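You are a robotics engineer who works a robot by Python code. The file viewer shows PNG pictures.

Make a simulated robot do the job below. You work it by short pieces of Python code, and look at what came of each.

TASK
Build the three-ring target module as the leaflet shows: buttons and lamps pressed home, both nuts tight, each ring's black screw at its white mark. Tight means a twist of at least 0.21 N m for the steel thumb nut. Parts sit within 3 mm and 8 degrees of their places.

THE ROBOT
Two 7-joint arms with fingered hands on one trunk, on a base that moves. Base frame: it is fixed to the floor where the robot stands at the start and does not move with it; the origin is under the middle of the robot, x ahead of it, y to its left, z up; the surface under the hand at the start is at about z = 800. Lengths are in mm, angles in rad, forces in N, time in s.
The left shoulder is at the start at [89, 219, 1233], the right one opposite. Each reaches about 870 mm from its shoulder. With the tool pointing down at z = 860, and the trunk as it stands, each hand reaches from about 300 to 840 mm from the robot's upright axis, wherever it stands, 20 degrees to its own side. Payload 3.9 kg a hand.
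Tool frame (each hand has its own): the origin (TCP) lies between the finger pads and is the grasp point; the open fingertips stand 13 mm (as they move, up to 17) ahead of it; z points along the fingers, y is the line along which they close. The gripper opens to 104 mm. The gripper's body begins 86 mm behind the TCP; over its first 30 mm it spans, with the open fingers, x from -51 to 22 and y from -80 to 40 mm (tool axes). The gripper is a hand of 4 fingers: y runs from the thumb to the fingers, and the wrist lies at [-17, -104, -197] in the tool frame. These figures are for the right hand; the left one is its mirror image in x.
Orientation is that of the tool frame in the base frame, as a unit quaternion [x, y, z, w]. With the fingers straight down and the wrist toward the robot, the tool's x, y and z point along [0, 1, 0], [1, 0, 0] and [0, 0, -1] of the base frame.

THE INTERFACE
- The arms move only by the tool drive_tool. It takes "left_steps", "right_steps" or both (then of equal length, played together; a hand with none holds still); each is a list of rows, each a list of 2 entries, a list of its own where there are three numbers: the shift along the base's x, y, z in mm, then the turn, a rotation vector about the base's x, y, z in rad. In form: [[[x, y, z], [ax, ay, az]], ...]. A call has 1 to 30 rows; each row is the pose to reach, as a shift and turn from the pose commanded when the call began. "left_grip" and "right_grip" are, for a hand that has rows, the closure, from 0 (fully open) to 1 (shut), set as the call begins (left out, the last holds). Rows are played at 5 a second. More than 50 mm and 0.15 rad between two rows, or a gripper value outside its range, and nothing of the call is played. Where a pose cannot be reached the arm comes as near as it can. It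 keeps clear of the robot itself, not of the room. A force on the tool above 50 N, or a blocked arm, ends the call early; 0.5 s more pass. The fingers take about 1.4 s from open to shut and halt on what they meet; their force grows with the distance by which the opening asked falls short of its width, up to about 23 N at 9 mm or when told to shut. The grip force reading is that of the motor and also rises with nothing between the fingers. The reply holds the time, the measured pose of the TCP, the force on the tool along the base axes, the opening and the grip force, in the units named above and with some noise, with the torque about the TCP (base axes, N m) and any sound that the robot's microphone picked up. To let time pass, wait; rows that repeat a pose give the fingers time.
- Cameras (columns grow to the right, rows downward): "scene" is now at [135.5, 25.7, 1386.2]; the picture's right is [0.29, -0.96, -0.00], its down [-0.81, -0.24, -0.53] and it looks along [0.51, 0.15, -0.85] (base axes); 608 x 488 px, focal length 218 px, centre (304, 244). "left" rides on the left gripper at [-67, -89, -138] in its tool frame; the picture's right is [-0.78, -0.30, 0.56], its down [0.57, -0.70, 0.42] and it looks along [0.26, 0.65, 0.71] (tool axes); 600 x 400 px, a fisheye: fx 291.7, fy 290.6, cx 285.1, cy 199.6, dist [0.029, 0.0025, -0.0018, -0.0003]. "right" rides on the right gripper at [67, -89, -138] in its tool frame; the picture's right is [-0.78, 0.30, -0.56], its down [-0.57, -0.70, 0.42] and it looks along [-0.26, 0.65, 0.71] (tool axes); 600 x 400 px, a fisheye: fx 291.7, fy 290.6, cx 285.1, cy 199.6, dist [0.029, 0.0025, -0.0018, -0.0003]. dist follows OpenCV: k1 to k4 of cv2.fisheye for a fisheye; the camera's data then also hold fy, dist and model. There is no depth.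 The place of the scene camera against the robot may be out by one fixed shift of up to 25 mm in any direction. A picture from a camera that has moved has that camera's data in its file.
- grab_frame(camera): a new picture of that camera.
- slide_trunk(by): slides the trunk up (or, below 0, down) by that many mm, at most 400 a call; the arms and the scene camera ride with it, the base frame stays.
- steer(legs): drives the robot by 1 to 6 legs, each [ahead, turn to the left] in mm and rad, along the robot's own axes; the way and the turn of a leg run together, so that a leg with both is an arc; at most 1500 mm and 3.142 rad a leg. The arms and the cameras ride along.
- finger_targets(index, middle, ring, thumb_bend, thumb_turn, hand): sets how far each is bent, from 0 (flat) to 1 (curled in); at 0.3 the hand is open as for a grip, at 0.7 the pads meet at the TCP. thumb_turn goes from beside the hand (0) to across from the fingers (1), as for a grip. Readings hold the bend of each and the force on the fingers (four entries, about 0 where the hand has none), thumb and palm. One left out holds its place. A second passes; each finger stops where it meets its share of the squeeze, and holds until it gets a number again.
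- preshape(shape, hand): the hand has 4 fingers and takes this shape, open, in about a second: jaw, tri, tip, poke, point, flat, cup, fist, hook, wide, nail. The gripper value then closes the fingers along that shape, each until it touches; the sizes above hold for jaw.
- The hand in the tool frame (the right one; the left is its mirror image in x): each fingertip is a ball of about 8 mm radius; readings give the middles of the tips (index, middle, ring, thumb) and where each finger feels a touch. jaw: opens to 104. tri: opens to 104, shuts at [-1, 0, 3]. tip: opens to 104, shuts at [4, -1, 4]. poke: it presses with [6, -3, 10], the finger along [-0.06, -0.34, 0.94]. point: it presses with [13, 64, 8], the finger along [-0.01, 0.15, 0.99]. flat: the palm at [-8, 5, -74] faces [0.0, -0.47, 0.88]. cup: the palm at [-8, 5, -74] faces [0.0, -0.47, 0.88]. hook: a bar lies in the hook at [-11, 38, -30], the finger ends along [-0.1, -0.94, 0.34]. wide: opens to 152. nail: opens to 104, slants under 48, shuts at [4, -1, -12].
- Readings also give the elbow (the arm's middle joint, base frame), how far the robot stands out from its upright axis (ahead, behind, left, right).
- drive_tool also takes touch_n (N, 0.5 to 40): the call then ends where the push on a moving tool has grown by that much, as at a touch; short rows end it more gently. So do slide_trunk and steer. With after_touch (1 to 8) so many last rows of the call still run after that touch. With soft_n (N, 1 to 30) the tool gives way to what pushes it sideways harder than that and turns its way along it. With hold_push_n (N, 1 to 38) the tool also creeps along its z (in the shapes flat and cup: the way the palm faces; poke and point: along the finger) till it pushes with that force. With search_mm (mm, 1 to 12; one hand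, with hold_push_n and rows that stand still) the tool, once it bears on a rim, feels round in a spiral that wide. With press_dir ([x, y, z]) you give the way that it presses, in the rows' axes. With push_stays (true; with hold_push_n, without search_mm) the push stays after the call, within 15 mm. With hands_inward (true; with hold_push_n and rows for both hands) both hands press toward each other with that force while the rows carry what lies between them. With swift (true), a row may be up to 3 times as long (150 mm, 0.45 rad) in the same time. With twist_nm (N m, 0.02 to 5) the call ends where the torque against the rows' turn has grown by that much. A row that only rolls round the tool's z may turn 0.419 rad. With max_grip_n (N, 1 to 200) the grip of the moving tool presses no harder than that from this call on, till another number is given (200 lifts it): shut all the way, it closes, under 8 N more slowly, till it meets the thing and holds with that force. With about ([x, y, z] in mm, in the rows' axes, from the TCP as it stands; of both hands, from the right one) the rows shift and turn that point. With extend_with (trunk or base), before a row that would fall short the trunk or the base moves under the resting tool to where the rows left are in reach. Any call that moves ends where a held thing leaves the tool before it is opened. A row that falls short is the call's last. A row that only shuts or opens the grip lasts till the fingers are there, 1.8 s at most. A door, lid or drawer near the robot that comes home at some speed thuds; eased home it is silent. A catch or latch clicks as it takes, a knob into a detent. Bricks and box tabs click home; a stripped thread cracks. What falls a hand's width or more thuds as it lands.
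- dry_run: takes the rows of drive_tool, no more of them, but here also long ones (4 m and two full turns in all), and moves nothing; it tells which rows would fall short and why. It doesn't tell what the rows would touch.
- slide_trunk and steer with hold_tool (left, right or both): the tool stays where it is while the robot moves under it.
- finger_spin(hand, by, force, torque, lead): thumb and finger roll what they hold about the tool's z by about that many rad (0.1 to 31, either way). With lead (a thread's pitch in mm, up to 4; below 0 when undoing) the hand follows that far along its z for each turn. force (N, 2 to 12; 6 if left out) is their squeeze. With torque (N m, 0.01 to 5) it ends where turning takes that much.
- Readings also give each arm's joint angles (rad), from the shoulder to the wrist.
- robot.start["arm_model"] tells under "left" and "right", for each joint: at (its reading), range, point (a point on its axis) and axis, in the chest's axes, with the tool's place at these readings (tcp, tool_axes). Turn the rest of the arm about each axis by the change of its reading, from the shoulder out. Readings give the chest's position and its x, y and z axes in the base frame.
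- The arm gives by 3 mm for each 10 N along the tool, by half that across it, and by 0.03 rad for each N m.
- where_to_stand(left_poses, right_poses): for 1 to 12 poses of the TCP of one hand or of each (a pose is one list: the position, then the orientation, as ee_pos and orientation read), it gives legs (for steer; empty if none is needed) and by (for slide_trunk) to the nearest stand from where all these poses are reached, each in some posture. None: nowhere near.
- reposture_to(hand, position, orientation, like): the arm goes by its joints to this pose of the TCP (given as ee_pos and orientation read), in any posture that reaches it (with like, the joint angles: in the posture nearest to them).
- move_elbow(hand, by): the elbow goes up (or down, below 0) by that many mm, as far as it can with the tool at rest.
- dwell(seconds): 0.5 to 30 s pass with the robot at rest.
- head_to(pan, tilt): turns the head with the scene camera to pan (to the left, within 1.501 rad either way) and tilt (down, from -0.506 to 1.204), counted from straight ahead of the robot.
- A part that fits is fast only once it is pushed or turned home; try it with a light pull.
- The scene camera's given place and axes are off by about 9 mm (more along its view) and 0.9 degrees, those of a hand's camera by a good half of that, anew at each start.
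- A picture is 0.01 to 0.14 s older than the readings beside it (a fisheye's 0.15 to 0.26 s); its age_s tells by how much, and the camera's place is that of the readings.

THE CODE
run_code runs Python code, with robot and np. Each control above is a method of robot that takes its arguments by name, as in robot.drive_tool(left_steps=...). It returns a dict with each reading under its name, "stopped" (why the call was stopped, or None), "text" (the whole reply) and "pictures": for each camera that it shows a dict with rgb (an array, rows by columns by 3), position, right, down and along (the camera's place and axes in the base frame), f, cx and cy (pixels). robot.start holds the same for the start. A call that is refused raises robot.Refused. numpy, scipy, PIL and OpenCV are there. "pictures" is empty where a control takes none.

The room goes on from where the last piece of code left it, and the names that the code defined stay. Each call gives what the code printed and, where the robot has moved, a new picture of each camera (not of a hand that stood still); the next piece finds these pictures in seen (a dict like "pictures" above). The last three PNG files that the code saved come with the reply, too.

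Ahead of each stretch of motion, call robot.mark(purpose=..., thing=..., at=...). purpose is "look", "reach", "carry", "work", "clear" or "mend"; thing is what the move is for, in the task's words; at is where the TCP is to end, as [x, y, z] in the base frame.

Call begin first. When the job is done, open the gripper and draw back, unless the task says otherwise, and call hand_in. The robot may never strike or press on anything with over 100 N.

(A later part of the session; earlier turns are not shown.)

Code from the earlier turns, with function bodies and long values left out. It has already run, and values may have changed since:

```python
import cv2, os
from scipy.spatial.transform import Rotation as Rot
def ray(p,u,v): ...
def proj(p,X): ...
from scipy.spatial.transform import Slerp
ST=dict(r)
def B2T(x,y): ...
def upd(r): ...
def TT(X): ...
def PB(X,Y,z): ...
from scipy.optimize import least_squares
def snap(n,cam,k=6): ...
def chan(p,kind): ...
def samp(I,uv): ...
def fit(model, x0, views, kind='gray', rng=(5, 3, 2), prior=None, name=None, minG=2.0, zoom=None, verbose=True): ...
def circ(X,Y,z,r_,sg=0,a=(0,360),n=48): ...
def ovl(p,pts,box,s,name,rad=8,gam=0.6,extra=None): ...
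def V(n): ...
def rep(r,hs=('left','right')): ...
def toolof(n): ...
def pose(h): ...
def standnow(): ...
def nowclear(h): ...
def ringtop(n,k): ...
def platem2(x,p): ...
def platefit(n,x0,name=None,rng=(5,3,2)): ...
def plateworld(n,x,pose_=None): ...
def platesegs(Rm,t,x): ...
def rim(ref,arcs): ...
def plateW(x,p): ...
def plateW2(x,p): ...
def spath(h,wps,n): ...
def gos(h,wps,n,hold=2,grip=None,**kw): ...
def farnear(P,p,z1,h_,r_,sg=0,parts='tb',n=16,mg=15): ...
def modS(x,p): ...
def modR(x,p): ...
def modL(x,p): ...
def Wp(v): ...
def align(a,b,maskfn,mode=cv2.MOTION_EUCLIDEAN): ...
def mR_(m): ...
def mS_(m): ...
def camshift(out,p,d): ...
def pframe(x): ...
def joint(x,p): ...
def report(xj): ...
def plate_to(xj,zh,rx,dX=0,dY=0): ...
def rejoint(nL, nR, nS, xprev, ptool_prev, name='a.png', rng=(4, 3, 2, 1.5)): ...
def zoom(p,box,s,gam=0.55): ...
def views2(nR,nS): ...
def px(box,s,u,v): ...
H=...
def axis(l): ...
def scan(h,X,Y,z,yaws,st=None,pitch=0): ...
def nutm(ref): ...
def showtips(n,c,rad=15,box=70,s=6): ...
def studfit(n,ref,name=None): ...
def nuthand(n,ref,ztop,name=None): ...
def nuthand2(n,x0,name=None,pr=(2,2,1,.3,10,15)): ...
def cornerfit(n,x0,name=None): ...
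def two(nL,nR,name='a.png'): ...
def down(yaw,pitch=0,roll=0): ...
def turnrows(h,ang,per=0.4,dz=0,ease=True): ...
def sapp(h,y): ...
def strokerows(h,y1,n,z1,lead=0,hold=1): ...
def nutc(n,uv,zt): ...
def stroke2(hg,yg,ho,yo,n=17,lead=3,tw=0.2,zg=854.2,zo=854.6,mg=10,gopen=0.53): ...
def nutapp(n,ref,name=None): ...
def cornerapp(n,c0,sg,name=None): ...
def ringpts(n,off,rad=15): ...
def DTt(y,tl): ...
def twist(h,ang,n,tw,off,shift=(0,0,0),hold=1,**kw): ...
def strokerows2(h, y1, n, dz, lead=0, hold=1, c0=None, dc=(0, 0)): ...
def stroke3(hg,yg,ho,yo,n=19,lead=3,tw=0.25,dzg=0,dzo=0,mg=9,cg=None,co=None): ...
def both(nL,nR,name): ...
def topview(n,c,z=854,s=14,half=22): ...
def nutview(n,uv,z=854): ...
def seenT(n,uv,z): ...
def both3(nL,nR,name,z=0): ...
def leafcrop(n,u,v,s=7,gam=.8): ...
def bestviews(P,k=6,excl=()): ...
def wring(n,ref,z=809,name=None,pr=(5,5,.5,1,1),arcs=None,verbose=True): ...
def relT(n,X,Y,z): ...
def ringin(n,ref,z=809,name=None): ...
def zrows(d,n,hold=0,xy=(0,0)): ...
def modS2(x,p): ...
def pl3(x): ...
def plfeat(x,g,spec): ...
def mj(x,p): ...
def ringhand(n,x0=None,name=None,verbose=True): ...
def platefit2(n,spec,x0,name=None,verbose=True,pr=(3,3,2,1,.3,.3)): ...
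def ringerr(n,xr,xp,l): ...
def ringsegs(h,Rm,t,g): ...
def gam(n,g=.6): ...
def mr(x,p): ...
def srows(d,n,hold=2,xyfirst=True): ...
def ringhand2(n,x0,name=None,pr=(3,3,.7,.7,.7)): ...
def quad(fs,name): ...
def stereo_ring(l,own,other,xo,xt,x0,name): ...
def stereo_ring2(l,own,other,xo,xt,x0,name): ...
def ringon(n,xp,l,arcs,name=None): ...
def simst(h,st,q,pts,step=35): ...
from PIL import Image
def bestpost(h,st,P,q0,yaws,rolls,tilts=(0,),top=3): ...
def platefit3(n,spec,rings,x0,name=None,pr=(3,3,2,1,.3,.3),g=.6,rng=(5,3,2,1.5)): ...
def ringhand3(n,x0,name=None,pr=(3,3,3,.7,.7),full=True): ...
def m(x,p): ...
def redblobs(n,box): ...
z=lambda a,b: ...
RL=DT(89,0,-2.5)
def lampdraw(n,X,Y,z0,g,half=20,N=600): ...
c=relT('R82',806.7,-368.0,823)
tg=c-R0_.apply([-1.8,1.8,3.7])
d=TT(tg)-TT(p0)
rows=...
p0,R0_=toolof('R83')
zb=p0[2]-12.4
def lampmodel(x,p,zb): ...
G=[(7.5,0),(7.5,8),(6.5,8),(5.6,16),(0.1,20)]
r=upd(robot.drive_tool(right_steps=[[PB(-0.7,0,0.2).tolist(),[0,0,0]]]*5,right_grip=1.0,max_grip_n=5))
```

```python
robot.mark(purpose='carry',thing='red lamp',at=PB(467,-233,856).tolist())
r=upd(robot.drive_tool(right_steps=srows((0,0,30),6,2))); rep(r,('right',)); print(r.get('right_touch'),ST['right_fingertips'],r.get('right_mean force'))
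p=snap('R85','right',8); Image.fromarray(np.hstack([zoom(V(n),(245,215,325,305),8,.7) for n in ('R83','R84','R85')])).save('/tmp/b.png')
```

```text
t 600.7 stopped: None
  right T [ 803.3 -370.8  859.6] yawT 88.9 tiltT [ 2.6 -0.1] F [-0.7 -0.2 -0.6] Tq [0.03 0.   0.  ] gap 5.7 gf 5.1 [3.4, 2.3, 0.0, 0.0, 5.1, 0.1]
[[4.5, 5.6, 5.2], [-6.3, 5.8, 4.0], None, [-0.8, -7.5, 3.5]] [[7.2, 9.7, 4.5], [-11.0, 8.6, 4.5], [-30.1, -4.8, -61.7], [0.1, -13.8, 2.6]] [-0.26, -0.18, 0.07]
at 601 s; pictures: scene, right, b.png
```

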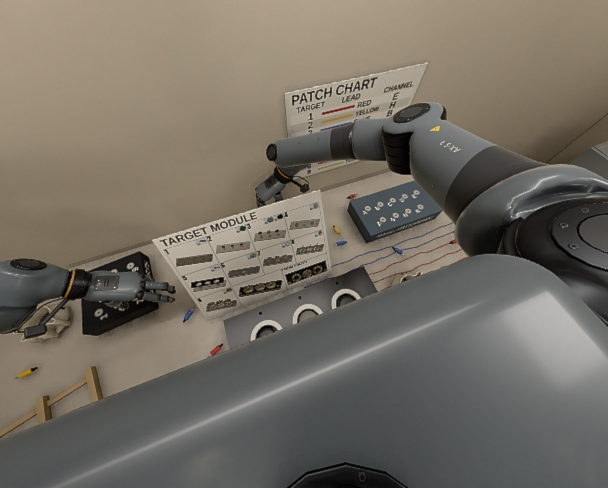

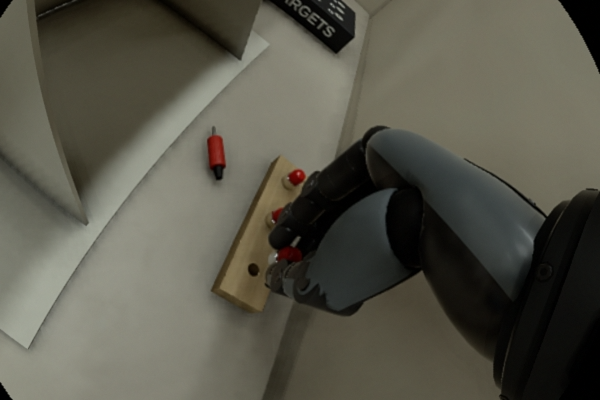

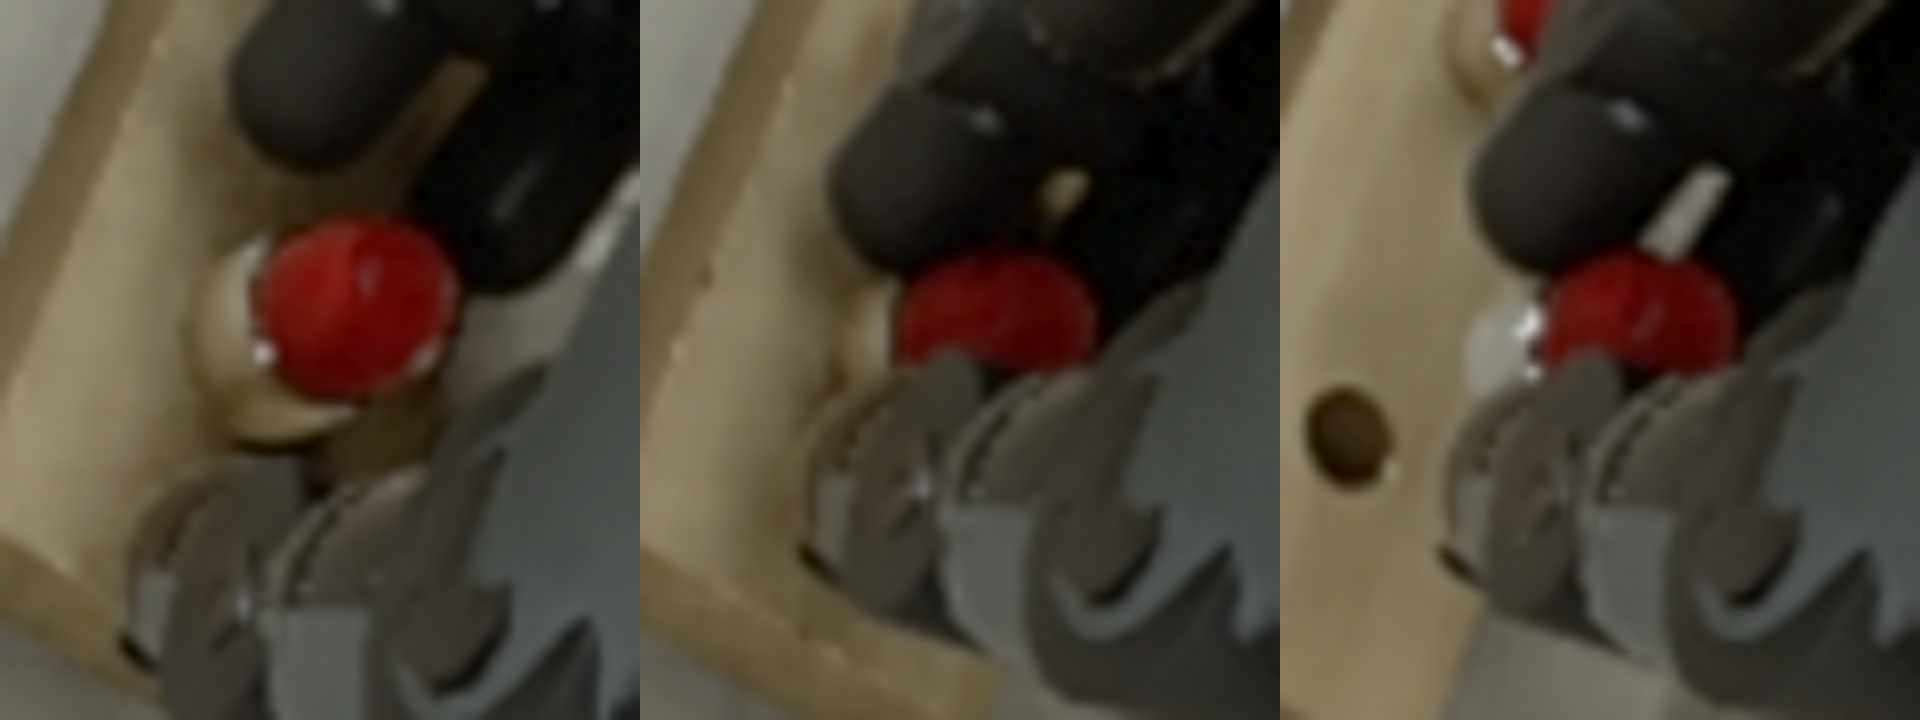

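```python
from scipy.spatial import ConvexHull
def lampsil(p,c,ax,prof):
    # c: point on the axis at collar top (base frame), ax: unit up axis; prof: list of (r,h) rel. to c -> hull polygon in px
    u=np.cross(ax,[1,0,0]); u/=np.linalg.norm(u); v=np.cross(ax,u); t=np.linspace(0,2*np.pi,48,endpoint=False)
    P=np.concatenate([c+h*ax+r_*(np.cos(t)[:,None]*u+np.sin(t)[:,None]*v) for r_,h in prof]); uv=proj(p,P); return uv[ConvexHull(uv).vertices]
def polyd(poly,Q):
    A=poly; B_=np.roll(poly,-1,0); e=B_-A; n=np.c_[e[:,1],-e[:,0]]; n/=np.linalg.norm(n,axis=1)[:,None]; return ((Q[:,None]-A[None])*n[None]).sum(2).max(1)
def radial(I,c,angs,r0,r1,sg=-1):
    out=[]; s=np.arange(r0,r1,.1)
    for a in np.radians(angs):
        d=np.array([np.cos(a),-np.sin(a)]); q=c+s[:,None]*d; g=(samp(I,q+.6*d)-samp(I,q-.6*d))*sg; out.append(q[g.argmax()])
    return np.array(out)
def domeprof(r0,hc,ht): return [(r0,0),(r0*.97,hc)]+[(r0*.97*np.cos(a),hc+ht*np.sin(a)) for a in np.radians([20,40,60,80])]
def redn(n): f=V(n)['rgb'].astype(np.float32); return f[...,0]-0.5*(f[...,1]+f[...,2])
E83=radial(redn('R83'),np.array([289.,253.]),np.arange(0,360,12),7,16)
E85=radial(redn('R85'),np.array([289.5,256.5]),np.r_[np.arange(-20,195,10)],6,16)
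C83=radial(chan(V('R83'),'gray'),np.array([280.,258.]),np.arange(130,290,10),7,15)
C85=radial(chan(V('R85'),'gray'),np.array([280.,258.]),np.arange(130,200,8),8,15)
def show(n,Es,polys,box=(255,230,315,285),s=14):
    im=zoom(V(n),box,s,.7).copy(); f=lambda a:tuple(((a-box[:2]+.5)*s).round().astype(int).tolist())
    for E in Es:
        for a in E: cv2.circle(im,f(a),2,(0,255,255),-1)
    for P in polys:
        for a,b in zip(P,np.roll(P,-1,0)): cv2.line(im,f(a),f(b),(0,255,0),1)
    return im
def axT(R0_,tx,ty): return R0_.apply(np.array([np.tan(np.radians(tx)),np.tan(np.radians(ty)),-1])/np.sqrt(1+np.tan(np.radians(tx))**2+np.tan(np.radians(ty))**2))
p0,R0_=toolof('R83'); p=V('R83'); UP=np.array([0,0,1.])
def res(x):
    c=p0+R0_.apply([x[0],x[1],4.4]); return np.r_[polyd(lampsil(p,c,UP,domeprof(*x[2:5])),E83),polyd(lampsil(p,c,UP,[(x[5],0),(x[5],-x[6])]),C83),(x[3]-6)*.3,(x[6]-8)*1]
s_=least_squares(res,[-.8,1.5,6.6,6,6,7.5,8],loss='cauchy',f_scale=.3); x=s_.x; print(x.round(2),np.median(abs(s_.fun))); LG=x[2:]
c=p0+R0_.apply([x[0],x[1],4.4]); a=show('R83',[E83,C83],[lampsil(p,c,UP,domeprof(*x[2:5])),lampsil(p,c,UP,[(x[5],0),(x[5],-x[6])])])
def lampin(n,E,C,grv=(-1.2,-.2),z0=4.4,sg=.5):
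    p0,R0_=toolof(n); p=V(n)
    def pol(x):
        c=p0+R0_.apply(x[:3]); ax=axT(R0_,x[3],x[4]); return lampsil(p,c,ax,domeprof(*LG[:3])),lampsil(p,c,ax,[(LG[3],0),(LG[3],-LG[4])])
    def res(x):
        A,B_=pol(x); return np.r_[polyd(A,E),polyd(B_,C),(x[0]-grv[0])/sg*.3,(x[1]-grv[1])/sg*.3,(x[2]-z0)*.4]
    s_=least_squares(res,[grv[0],grv[1],z0,2.5,0],loss='cauchy',f_scale=.3); print(n,'lamp in tool',s_.x.round(2),np.median(abs(s_.fun)).round(2)); return s_.x,show(n,[E,C],pol(s_.x))
xl,b_=lampin('R85',E85,C85); print('vertical would be',np.degrees(R0_.inv().apply(UP)[:2]))
Image.fromarray(np.hstack([a,b_])).save('/tmp/b.png')
```

```text
[-1.05  1.82  6.44  3.59  8.06  6.66  8.03] 0.213639113496016
R85 lamp in tool [-1.47 -0.97  4.42 -9.55  2.21] 0.25
vertical would be [-2.473 -0.014]
at 601 s; pictures: b.png
```

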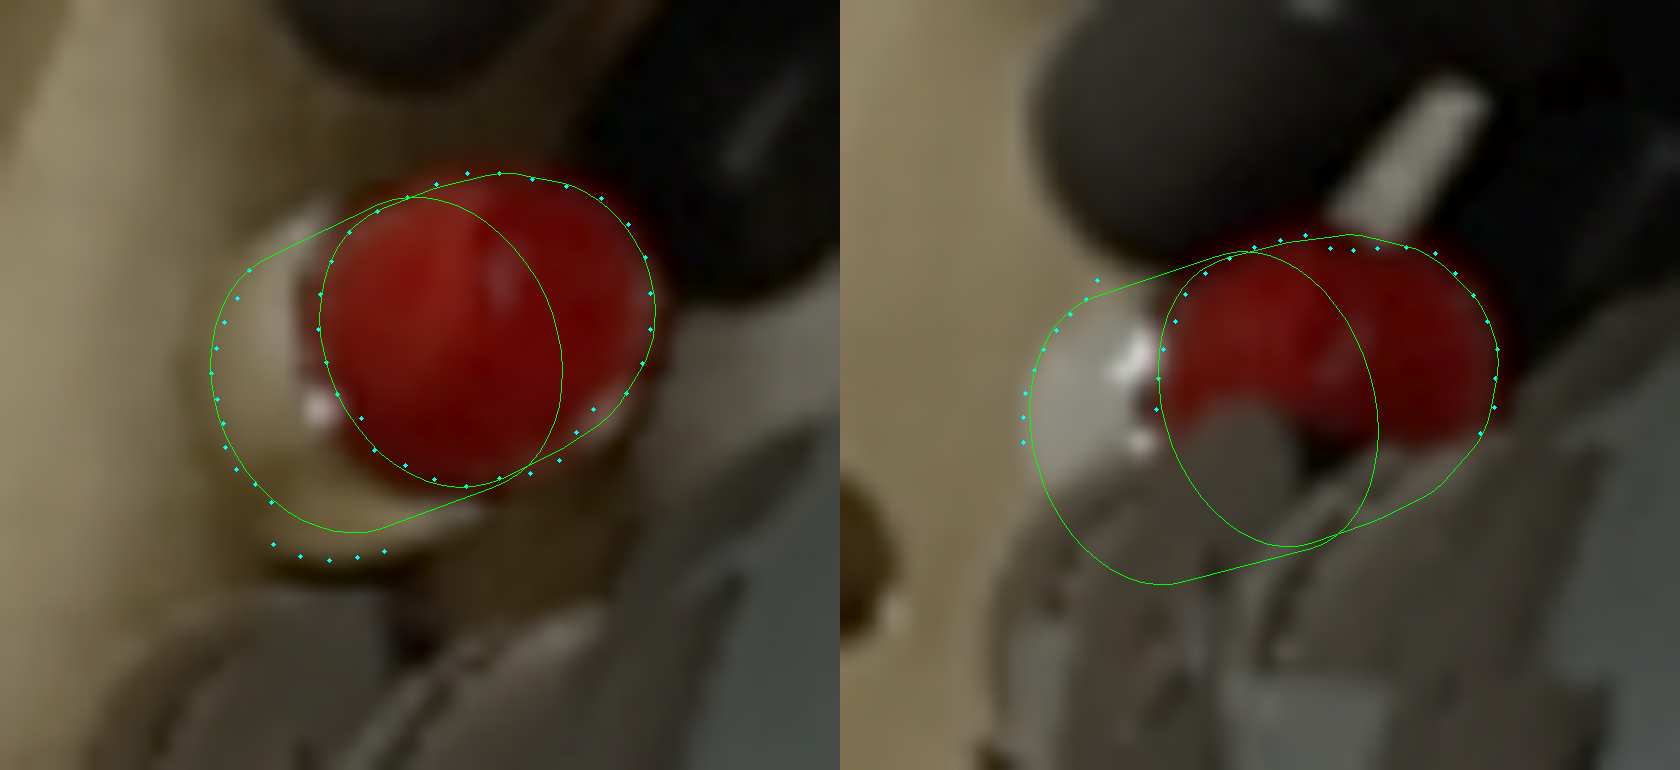

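```python
p0,R0_=toolof('R83'); p=V('R83')
def res(x):
    c=p0+R0_.apply([x[0],x[1],4.4]); return np.r_[polyd(lampsil(p,c,UP,domeprof(*x[2:5])),E83),polyd(lampsil(p,c,UP,[(x[5],0),(x[5],-x[6])]),C83[-5:]),(x[3]-6)*.3,(x[6]-8)*3,(x[5]-7.4)*3]
s_=least_squares(res,[-.8,1.5,6.6,6,6,7.5,8],loss='cauchy',f_scale=.3); x=s_.x; print(x.round(2),np.median(abs(s_.fun))); LG=x[2:]
c=p0+R0_.apply([x[0],x[1],4.4]); a=show('R83',[E83,C83],[lampsil(p,c,UP,domeprof(*x[2:5])),lampsil(p,c,UP,[(x[5],0),(x[5],-x[6])])])
xl,b_=lampin('R85',E85,C85); xl2,_=lampin('R85',E85,C85,sg=3)
Image.fromarray(np.hstack([a,b_])).save('/tmp/b.png')
p=V('R85'); 
for zz in (815,817): print(H(p,(253.2,269.4),zz))
def m(x,p): return [circ(x[0],x[1],817,x[2],1,n=24)]
c=H(p,(253.2,269.4),817); print(fit(m,[c[0],c[1],3.7],[p],'gray',rng=(3,2)), TT(toolof('R85')[0]))
```

```text
[-0.94  1.77  6.37  4.28  7.26  7.89  8.02] 0.19671116237139757
R85 lamp in tool [-1.91 -0.87  4.15 -1.31 -0.09] 0.22
R85 lamp in tool [-1.86 -0.99  4.03 -1.29  0.22] 0.19
[ 806.  -370.2  815. ]
[ 805.2 -371.2  817. ]
fit [ 804.99 -371.2     4.65] n [24] med 0.07
[ 804.991 -371.203    4.646] [ 803.5 -371.7  860. ]
at 601 s; pictures: b.png
```

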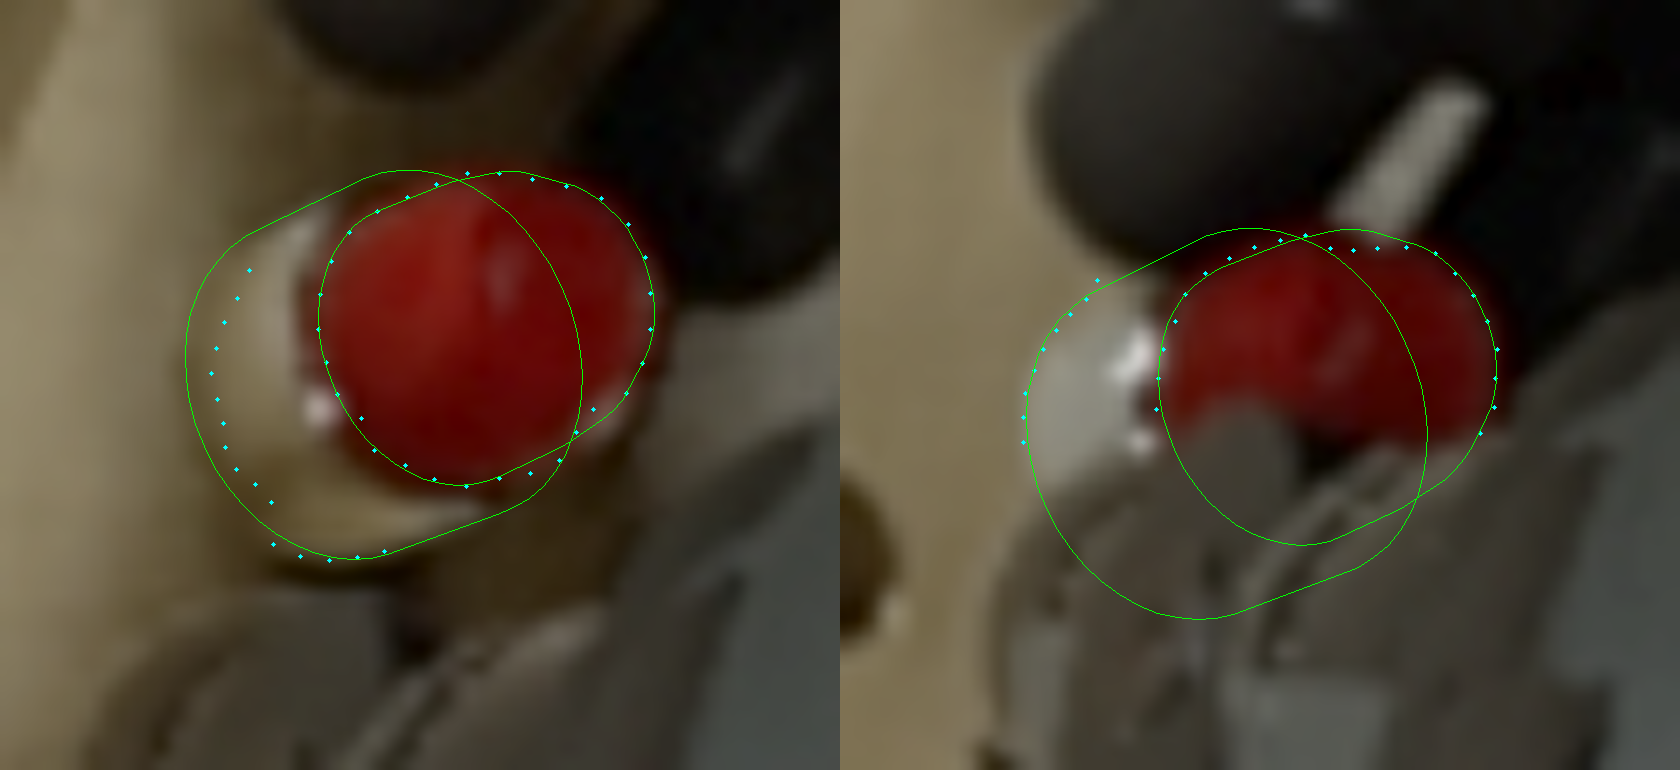

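```python
OUT=[(PB(803,-450,876),RL),(PB(792,-550,888),RL),(PB(720,-603,900),RL),(PB(565,-603,900),RL),(PB(478,-560,890),RL),(PB(458,-465,884),RL)]
wps=OUT+[(PB(462,-300,882),RL),(PB(464.5,-231,876),RL)]
q=simst('right',standnow(),np.array(ST['right_joint angles']),[(TT(pose('right')[0]),pose('right')[1])]+[(TT(a),b) for a,b in wps])
rows=spath('right',wps,28); print(robot.dry_run(right_steps=rows)['text'][:200]); print(np.linalg.norm(np.diff([a[0] for a in rows],axis=0),axis=1).max())
```

```text
[ 803. -450.  876.] True [ 1.16  0.75 -1.57  1.12  2.3  -0.77 -1.43] elbow [ 537. -649. 1275.] worst (22, 'ringf/W') end [('ringf/W', 23), ('wr/W', 24)]
  [ 792. -550.  888.] True [ 1.1   0.92 -1.51  1.12  2.36 -0.9  -1.6 ] elbow [ 511. -694. 1284.] worst (28, 'fore2/W') end [('fore2/W', 28), ('ringf/W', 34)]
  [ 720. -603.  900.] True [ 1.05  1.22 -1.55  1.46  2.38 -0.82 -1.64] elbow [ 458. -755. 1319.] worst (32, 'thumb/B1') end [('thumb/B1', 32), ('mid/L', 62)]
  [ 565. -603.  900.] True [ 0.99  1.61 -1.7   2.04  2.29 -0.54 -1.62] elbow [ 370. -799. 1370.] worst (32, 'thumb/B1') end [('thumb/B1', 34), ('mid/L', 47)]
  [ 478. -560.  890.] True [ 0.98  1.69 -1.91  2.33  1.91 -0.29 -1.37] elbow [ 346. -804. 1380.] worst (49, 'mid/L') end [('ringf/L', 61), ('mid/L', 66)]
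  [ 458. -465.  884.] True [ 0.69  1.51 -1.82  2.41  0.66 -0.25 -0.24] elbow [ 358. -803. 1321.] worst (57, 'ringf/L') end [('ringf/L', 64), ('mid/L', 69)]
  [ 462. -300.  882.] True [ 0.55  0.95 -1.6   2.28  0.4  -0.67  0.12] elbow [ 408. -732. 1185.] worst (60, 'ringf/L') end [('ringf/L', 60), ('mid/L', 65)]
  [ 464. -231.  876.] True [ 0.57  0.7  -1.59  2.15  0.39 -0.78  0.18] elbow [ 428. -675. 1144.] worst (55, 'ringf/L') end [('ringf/L', 55), ('mid/L', 59)]
every row is in reach
right fingertips at the last pose, as now bent (base frame): [[500.0, -88.0, 871.0], [518.0, -84.0, 872.0], [538.0, -94.0, 939.0], [514.0, -110.0, 872.0]]
51.50146891109031
at 601 s; pictures: scene
```

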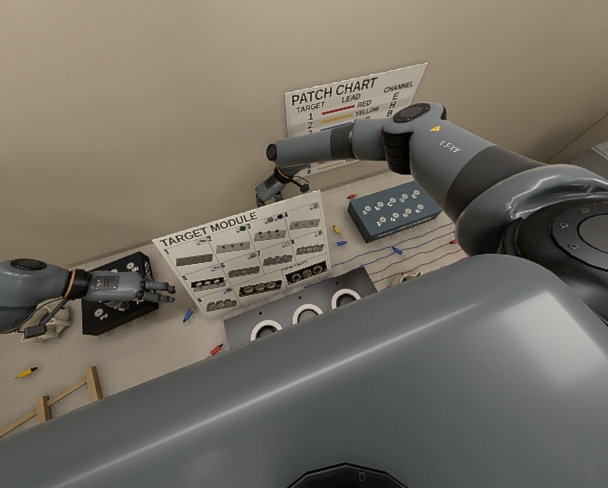

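```python
def spath(h,wps,n,ramp=4):
    from scipy.interpolate import PchipInterpolator
    p0,R0_=pose(h); Ps=[p0]; Rs=[R0_]
    for w in wps: Ps.append(np.array(w[0],float)); Rs.append(w[1] if w[1] is not None else Rs[-1])
    c=np.r_[0,np.cumsum([np.linalg.norm(Ps[i+1]-Ps[i])+1e-3+200*(Rs[i+1]*Rs[i].inv()).magnitude() for i in range(len(wps))])]
    f=PchipInterpolator(c,np.array(Ps)); sl=Slerp(c,Rot.concatenate(Rs)); k=np.arange(n)+.5; ramp=min(ramp,n/2)
    v=np.minimum(1,np.minimum(k,n-k)/ramp); v=np.sin(v*np.pi/2); s=np.minimum(np.cumsum(v)/v.sum()*c[-1],c[-1])
    return [[(f(a)-p0).round(2).tolist(),(sl(a)*R0_.inv()).as_rotvec().round(5).tolist()] for a in s]
r=gos('right',wps,28); nowclear('right'); print(r.get('right_touch'),ST['right_fingertips'])
p=snap('R86','right',8); pl=snap('L75','left',8)
Image.fromarray(zoom(p,(215,205,335,315),8,.55)).save('/tmp/b.png')
uv=proj(pl,pose('right')[0]).astype(int); Image.fromarray(zoom(pl,(uv[0]-45,max(0,uv[1]-40),uv[0]+55,uv[1]+50),10,.6)).save('/tmp/c.png')
```

```text
t 606.9 stopped: None
  right T [ 465.5 -230.6  875.5] yawT 89.5 tiltT [2.2 0.1] F [-0.2 -0.5  0.5] Tq [ 0.    0.   -0.01] gap 5.8 gf 4.7 [3.1, 2.0, 0.1, 0.1, 4.5, 0.0]
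right [0.501, 0.686, -1.518, 2.142, 0.429, -0.812, 0.079] elbow [ 408.8 -675.5 1132.2] [('ringf/L', 53), ('mid/L', 58), ('thumb/L', 67)]
[[4.0, 5.3, 4.0], [-6.9, 4.2, 3.6], None, [-1.4, -6.9, 3.6]] [[7.7, 8.6, 4.1], [-11.0, 8.6, 4.5], [-30.1, -4.8, -61.7], [0.1, -13.8, 2.6]]
at 607 s; pictures: scene, right, b.png, c.png
```

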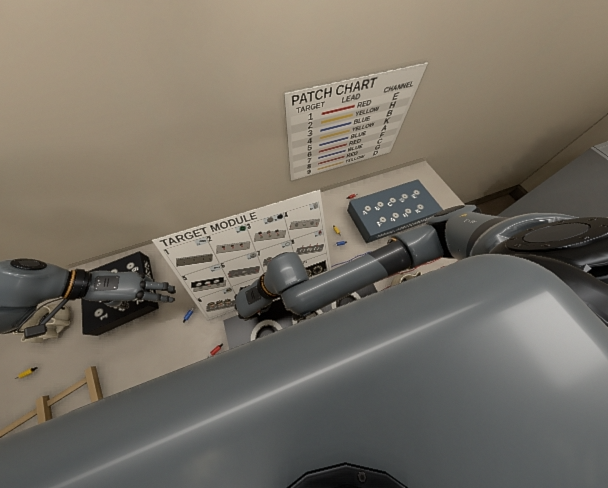

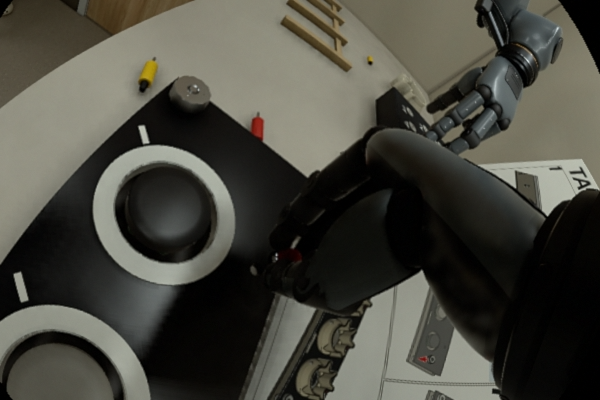

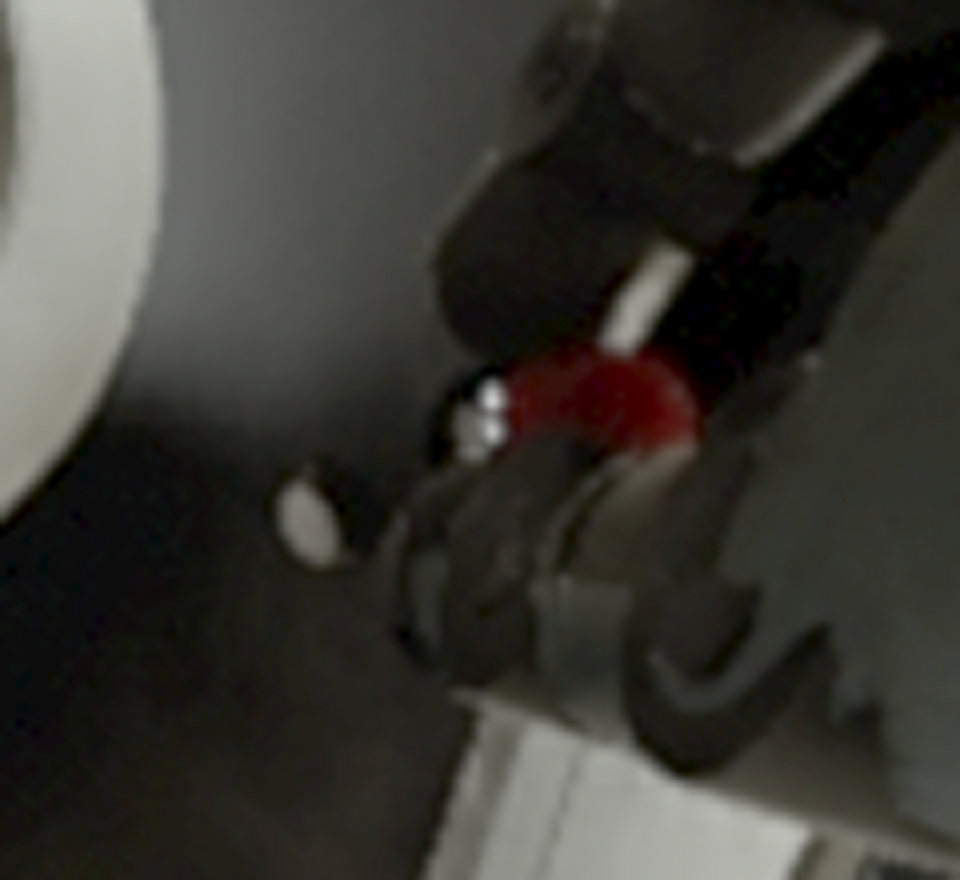

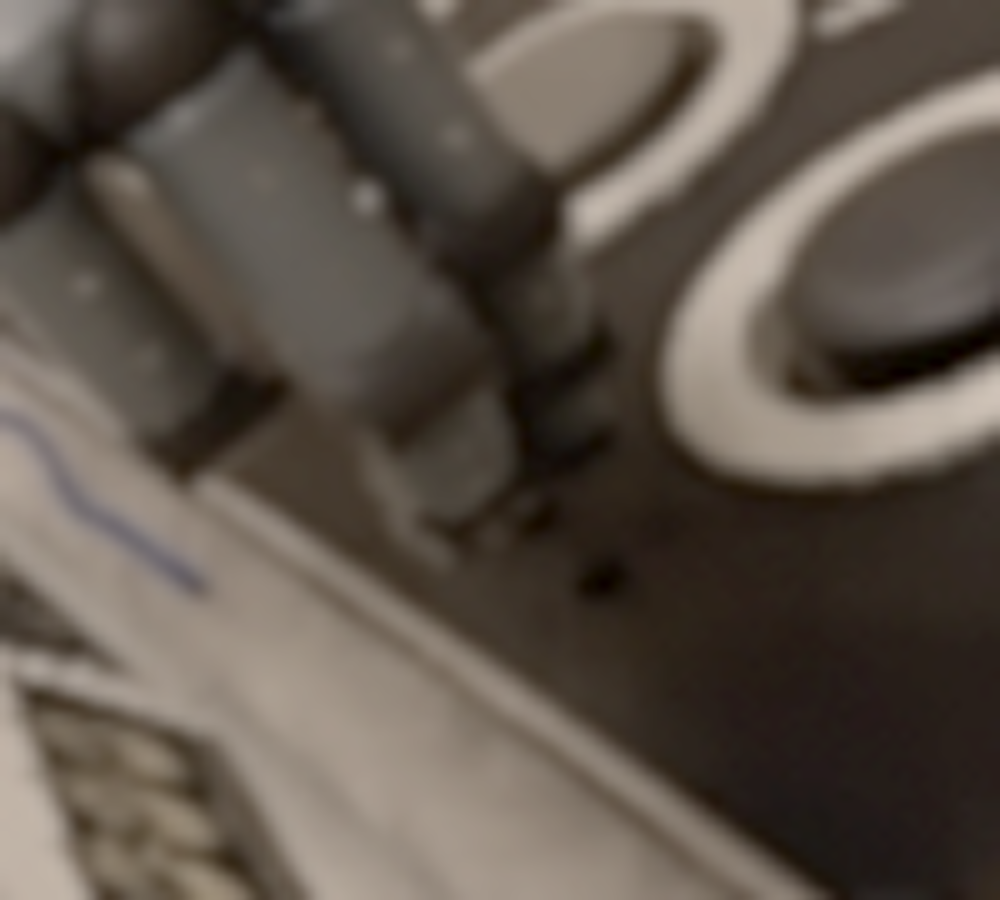

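```python
x86=platefit3('R86',[('m',0),('m',125),('f',170,30)],[(125,(0,355),(100,300)),(0,(20,150),(40,150))],[397,-357,838.5,1.1,0,0],'/tmp/a.png')
x86b=platefit3('R86',[('m',0),('m',125),('f',170,30)],[(125,(0,355),(100,300)),(0,(20,150),(40,150))],[397,-357,838.5,1.1,0,0],pr=(3,3,3,1,.05,.05))
p=V('R86'); p0,R0_=toolof('R86'); print(TT(p0))
for x in (x86,x86b):
    Rm,t=pl3(x); hc=t+Rm.apply([71.6,125,0]); print('model hole',TT(hc),proj(p,hc))
def holeimg(n,c,box,s=20,r_=3.6,th=None):
    p=V(n); polys=[proj(p,circ(*c,r_,n=40)[0])]
    if th: polys.append(proj(p,circ(c[0],c[1],c[2]-th,r_,n=40)[0]))
    im=zoom(p,box,s,.4).copy(); f=lambda a:tuple(((a-box[:2]+.5)*s).round().astype(int).tolist())
    for P in polys:
        for a in P: cv2.circle(im,f(a),1,(0,255,0),-1)
    return im
E86=radial(redn('R86'),np.array([289.5,256.5]),np.r_[np.arange(-20,195,10)],6,16)
print(np.median(E86-E85,axis=0))
Image.fromarray(holeimg('R86',TT(hc),(240,250,290,285),th=4)).save('/tmp/b.png')
```

```text
fit [ 397.21 -357.84  835.43    1.08    0.68   -0.34] n [180] med 0.26
fit [ 397.26 -357.85  835.48    1.06    0.63   -0.01] n [181] med 0.21
[ 465.2 -230.6  874.8]
model hole [ 466.4 -231.5  837.3] [256.228 269.296]
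model hole [ 466.5 -231.6  836.9] [255.995 269.577]
[-0.128  0.5  ]
at 607 s; pictures: a.png, b.png
```

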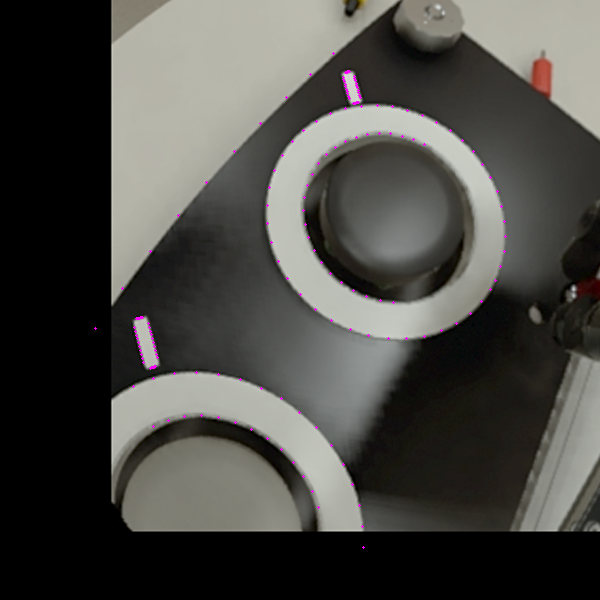

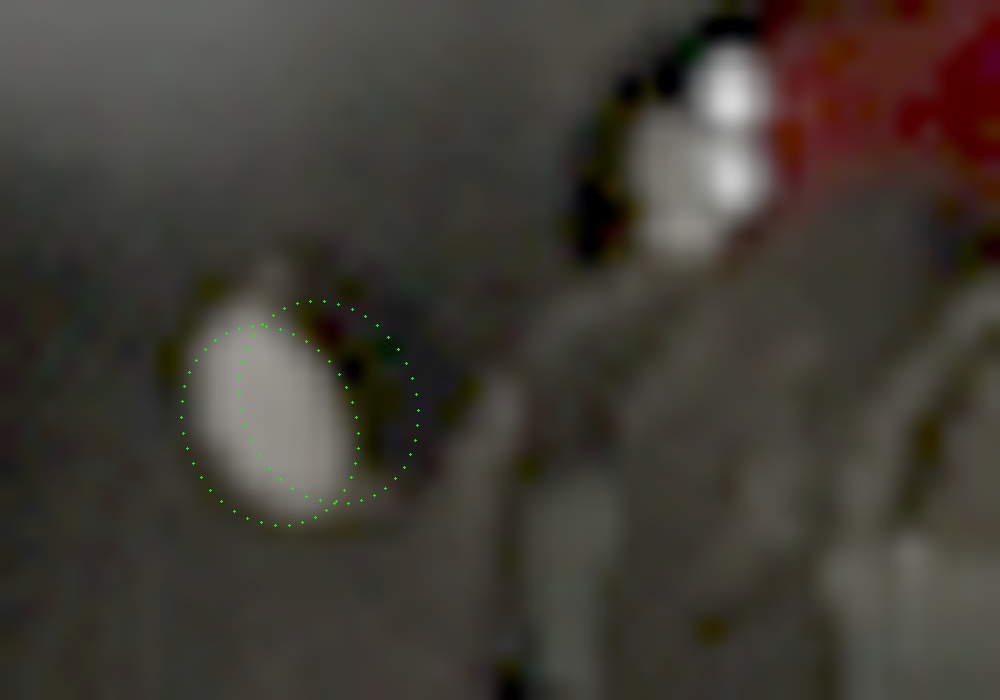

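```python
def holefit(n,c0,z,uv0,name=None):
    p=V(n); I=chan(gam(n,.7),'gray'); E=radial(I,np.array(uv0,float),np.arange(0,360,15),2,8)
    def pol(x): 
        a=proj(p,circ(x[0],x[1],z,x[2],n=48)[0]); b=proj(p,circ(x[0],x[1],z-x[3],x[2],n=48)[0]); return a[ConvexHull(a).vertices],b[ConvexHull(b).vertices]
    def res(x): a,b=pol(x); return np.maximum(polyd(a,E),polyd(b,E))
    s_=least_squares(res,[c0[0],c0[1],4.2,4],loss='cauchy',f_scale=.3); print(n,'z',z,'hole',s_.x.round(2),np.median(abs(s_.fun)).round(2))
    if name: u,v=int(uv0[0]),int(uv0[1]); Image.fromarray(show(n,[E],pol(s_.x),(u-15,v-15,u+15,v+15),24)).save(name)
    return s_.x
for z in (837.3,839,840.5): hx=holefit('R86',(466,-231),z,(253.1,269.8),'/tmp/a.png')
pl=V('L75'); uv=proj(pl,pose('right')[0]).astype(int); o=np.array([uv[0]-45,max(0,uv[1]-40)])
hv=o+np.array([602,578])/10-.45; print(hv,[H(pl,hv,z) for z in (836,838,840)])
p0,R0_=toolof('R86'); tips=np.array(ST['right_fingertips'])
ovl(pl,[p0+R0_.apply(tips[0]),p0+R0_.apply(tips[1]),PB(466,-231,838)],(o[0],o[1],o[0]+100,o[1]+90),10,'/tmp/b.png',rad=8)
```

```text
R86 z 837.3 hole [ 465.58 -232.14    4.17    4.75] 0.07
R86 z 839 hole [ 464.86 -233.01    4.13    4.7 ] 0.07
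R86 z 840.5 hole [ 464.23 -233.77    4.09    4.66] 0.07
[309.75  73.35] [array([ 463. , -237.8,  836. ]), array([ 463.6, -234.5,  838. ]), array([ 464.3, -231.2,  840. ])]
at 607 s; pictures: a.png, b.png
```

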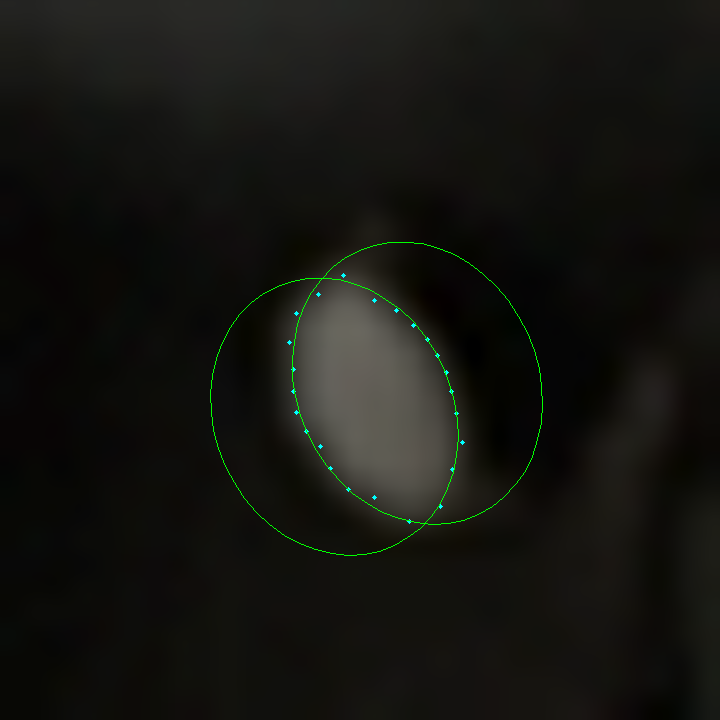

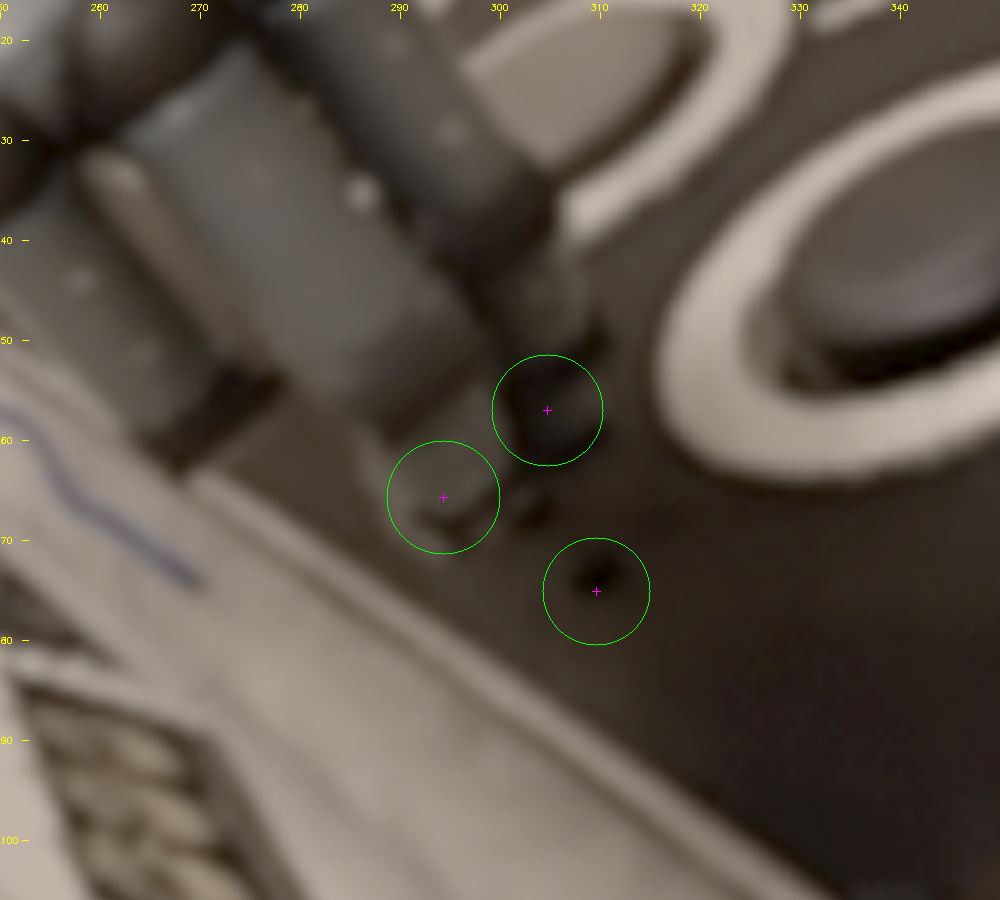

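```python
def atY(p,uv,Y):
    o=TT(p['position']); d=ray(p,*uv); d=np.r_[B2T(d[0],d[1]),d[2]]; return o+d*(Y-o[1])/d[1]
pl=snap('L76','left',24); I=chan(pl,'gray')
def darkc(I,uv,r_=3):
    u,v=int(round(uv[0])),int(round(uv[1])); W=I[v-r_:v+r_+1,u-r_:u+r_+1]; w=np.clip(np.percentile(W,60)-W,0,None)**1.5; yy,xx=np.mgrid[-r_:r_+1,-r_:r_+1]; return np.array([u+(w*xx).sum()/w.sum(),v+(w*yy).sum()/w.sum()])
hv=darkc(I,(309.7,73.3),4); sv=darkc(I,(303,67),2); print(hv,sv)
print('hole',atY(pl,hv,-232.5),'stub',atY(pl,sv,-231.6))
p0,R0_=toolof('R86'); ax=axT(R0_,-2,0); c=p0+R0_.apply([-1.9,-1.1,4.2])
for L in (8,12,16,20): print(L,TT(c-ax*L),proj(pl,c-ax*L))
im=np.clip((pl['rgb'][50:85,285:325].astype(float)-10)/70,0,1)**.8*255; Image.fromarray(cv2.resize(im.astype(np.uint8),None,fx=24,fy=24,interpolation=cv2.INTER_CUBIC)).save('/tmp/b.png')
```

```text
[310.153  73.291] [303.892  67.425]
hole [ 463.482 -232.5    838.827] stub [ 465.711 -231.6    853.494]
8 [ 467.3 -231.7  862.7] [299.51   63.607]
12 [ 467.3 -231.7  858.7] [301.044  65.596]
16 [ 467.3 -231.7  854.7] [302.56   67.568]
20 [ 467.4 -231.7  850.7] [304.058  69.524]
at 607 s; pictures: b.png
```

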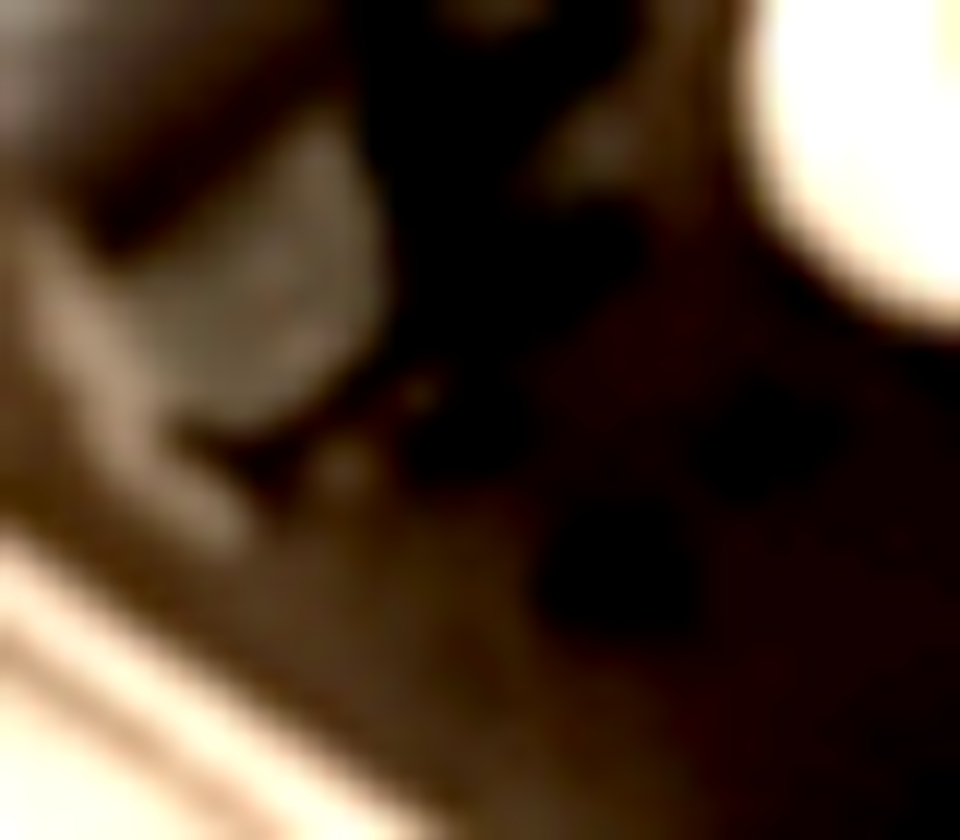

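```python
d=(-2.3,-1.1)
rows=[[PB(d[0]*k,d[1]*k,z).round(2).tolist(),[0,0,0]] for k,z in ((.5,-2),(1,-5),(1,-8),(1,-10),(1,-11.5),(1,-13),(1,-14.5),(1,-16),(1,-17.5),(1,-19))]
r=upd(robot.drive_tool(right_steps=rows,touch_n=2.5)); rep(r,('right',)); print(r.get('right_touch'),ST['right_fingertips'])
p=snap('R87','right',8); pl=snap('L77','left',16)
Image.fromarray(np.hstack([zoom(V(n),(245,215,325,305),8,.5) for n in ('R86','R87')])).save('/tmp/b.png')
Image.fromarray(np.hstack([zoom(V(n),(285,45,335,95),16,.5) for n in ('L76','L77')])).save('/tmp/c.png')
```

```text
t 609.7 stopped: stopped in row 10 (right hand): the force on the tool changed by as much as was asked; the commanded pose now lies on the row's line, as far along as the tool got
  right T [ 462.4 -231.8  859.4] yawT 89.4 tiltT [2.2 0.1] F [ 0.4 -0.5 -0.3] Tq [-0.01 -0.01  0.01] gap 5.8 gf 5.0 [2.9, 2.3, 0.1, 0.0, 5.0, 0.0]
[[3.0, 5.4, 4.5], [-7.1, 4.4, 5.0], None, [-1.1, -8.0, 4.3]] [[7.7, 8.6, 4.1], [-11.0, 8.6, 4.5], [-30.1, -4.8, -61.7], [0.1, -13.8, 2.6]]
at 610 s; pictures: scene, right, b.png, c.png
```

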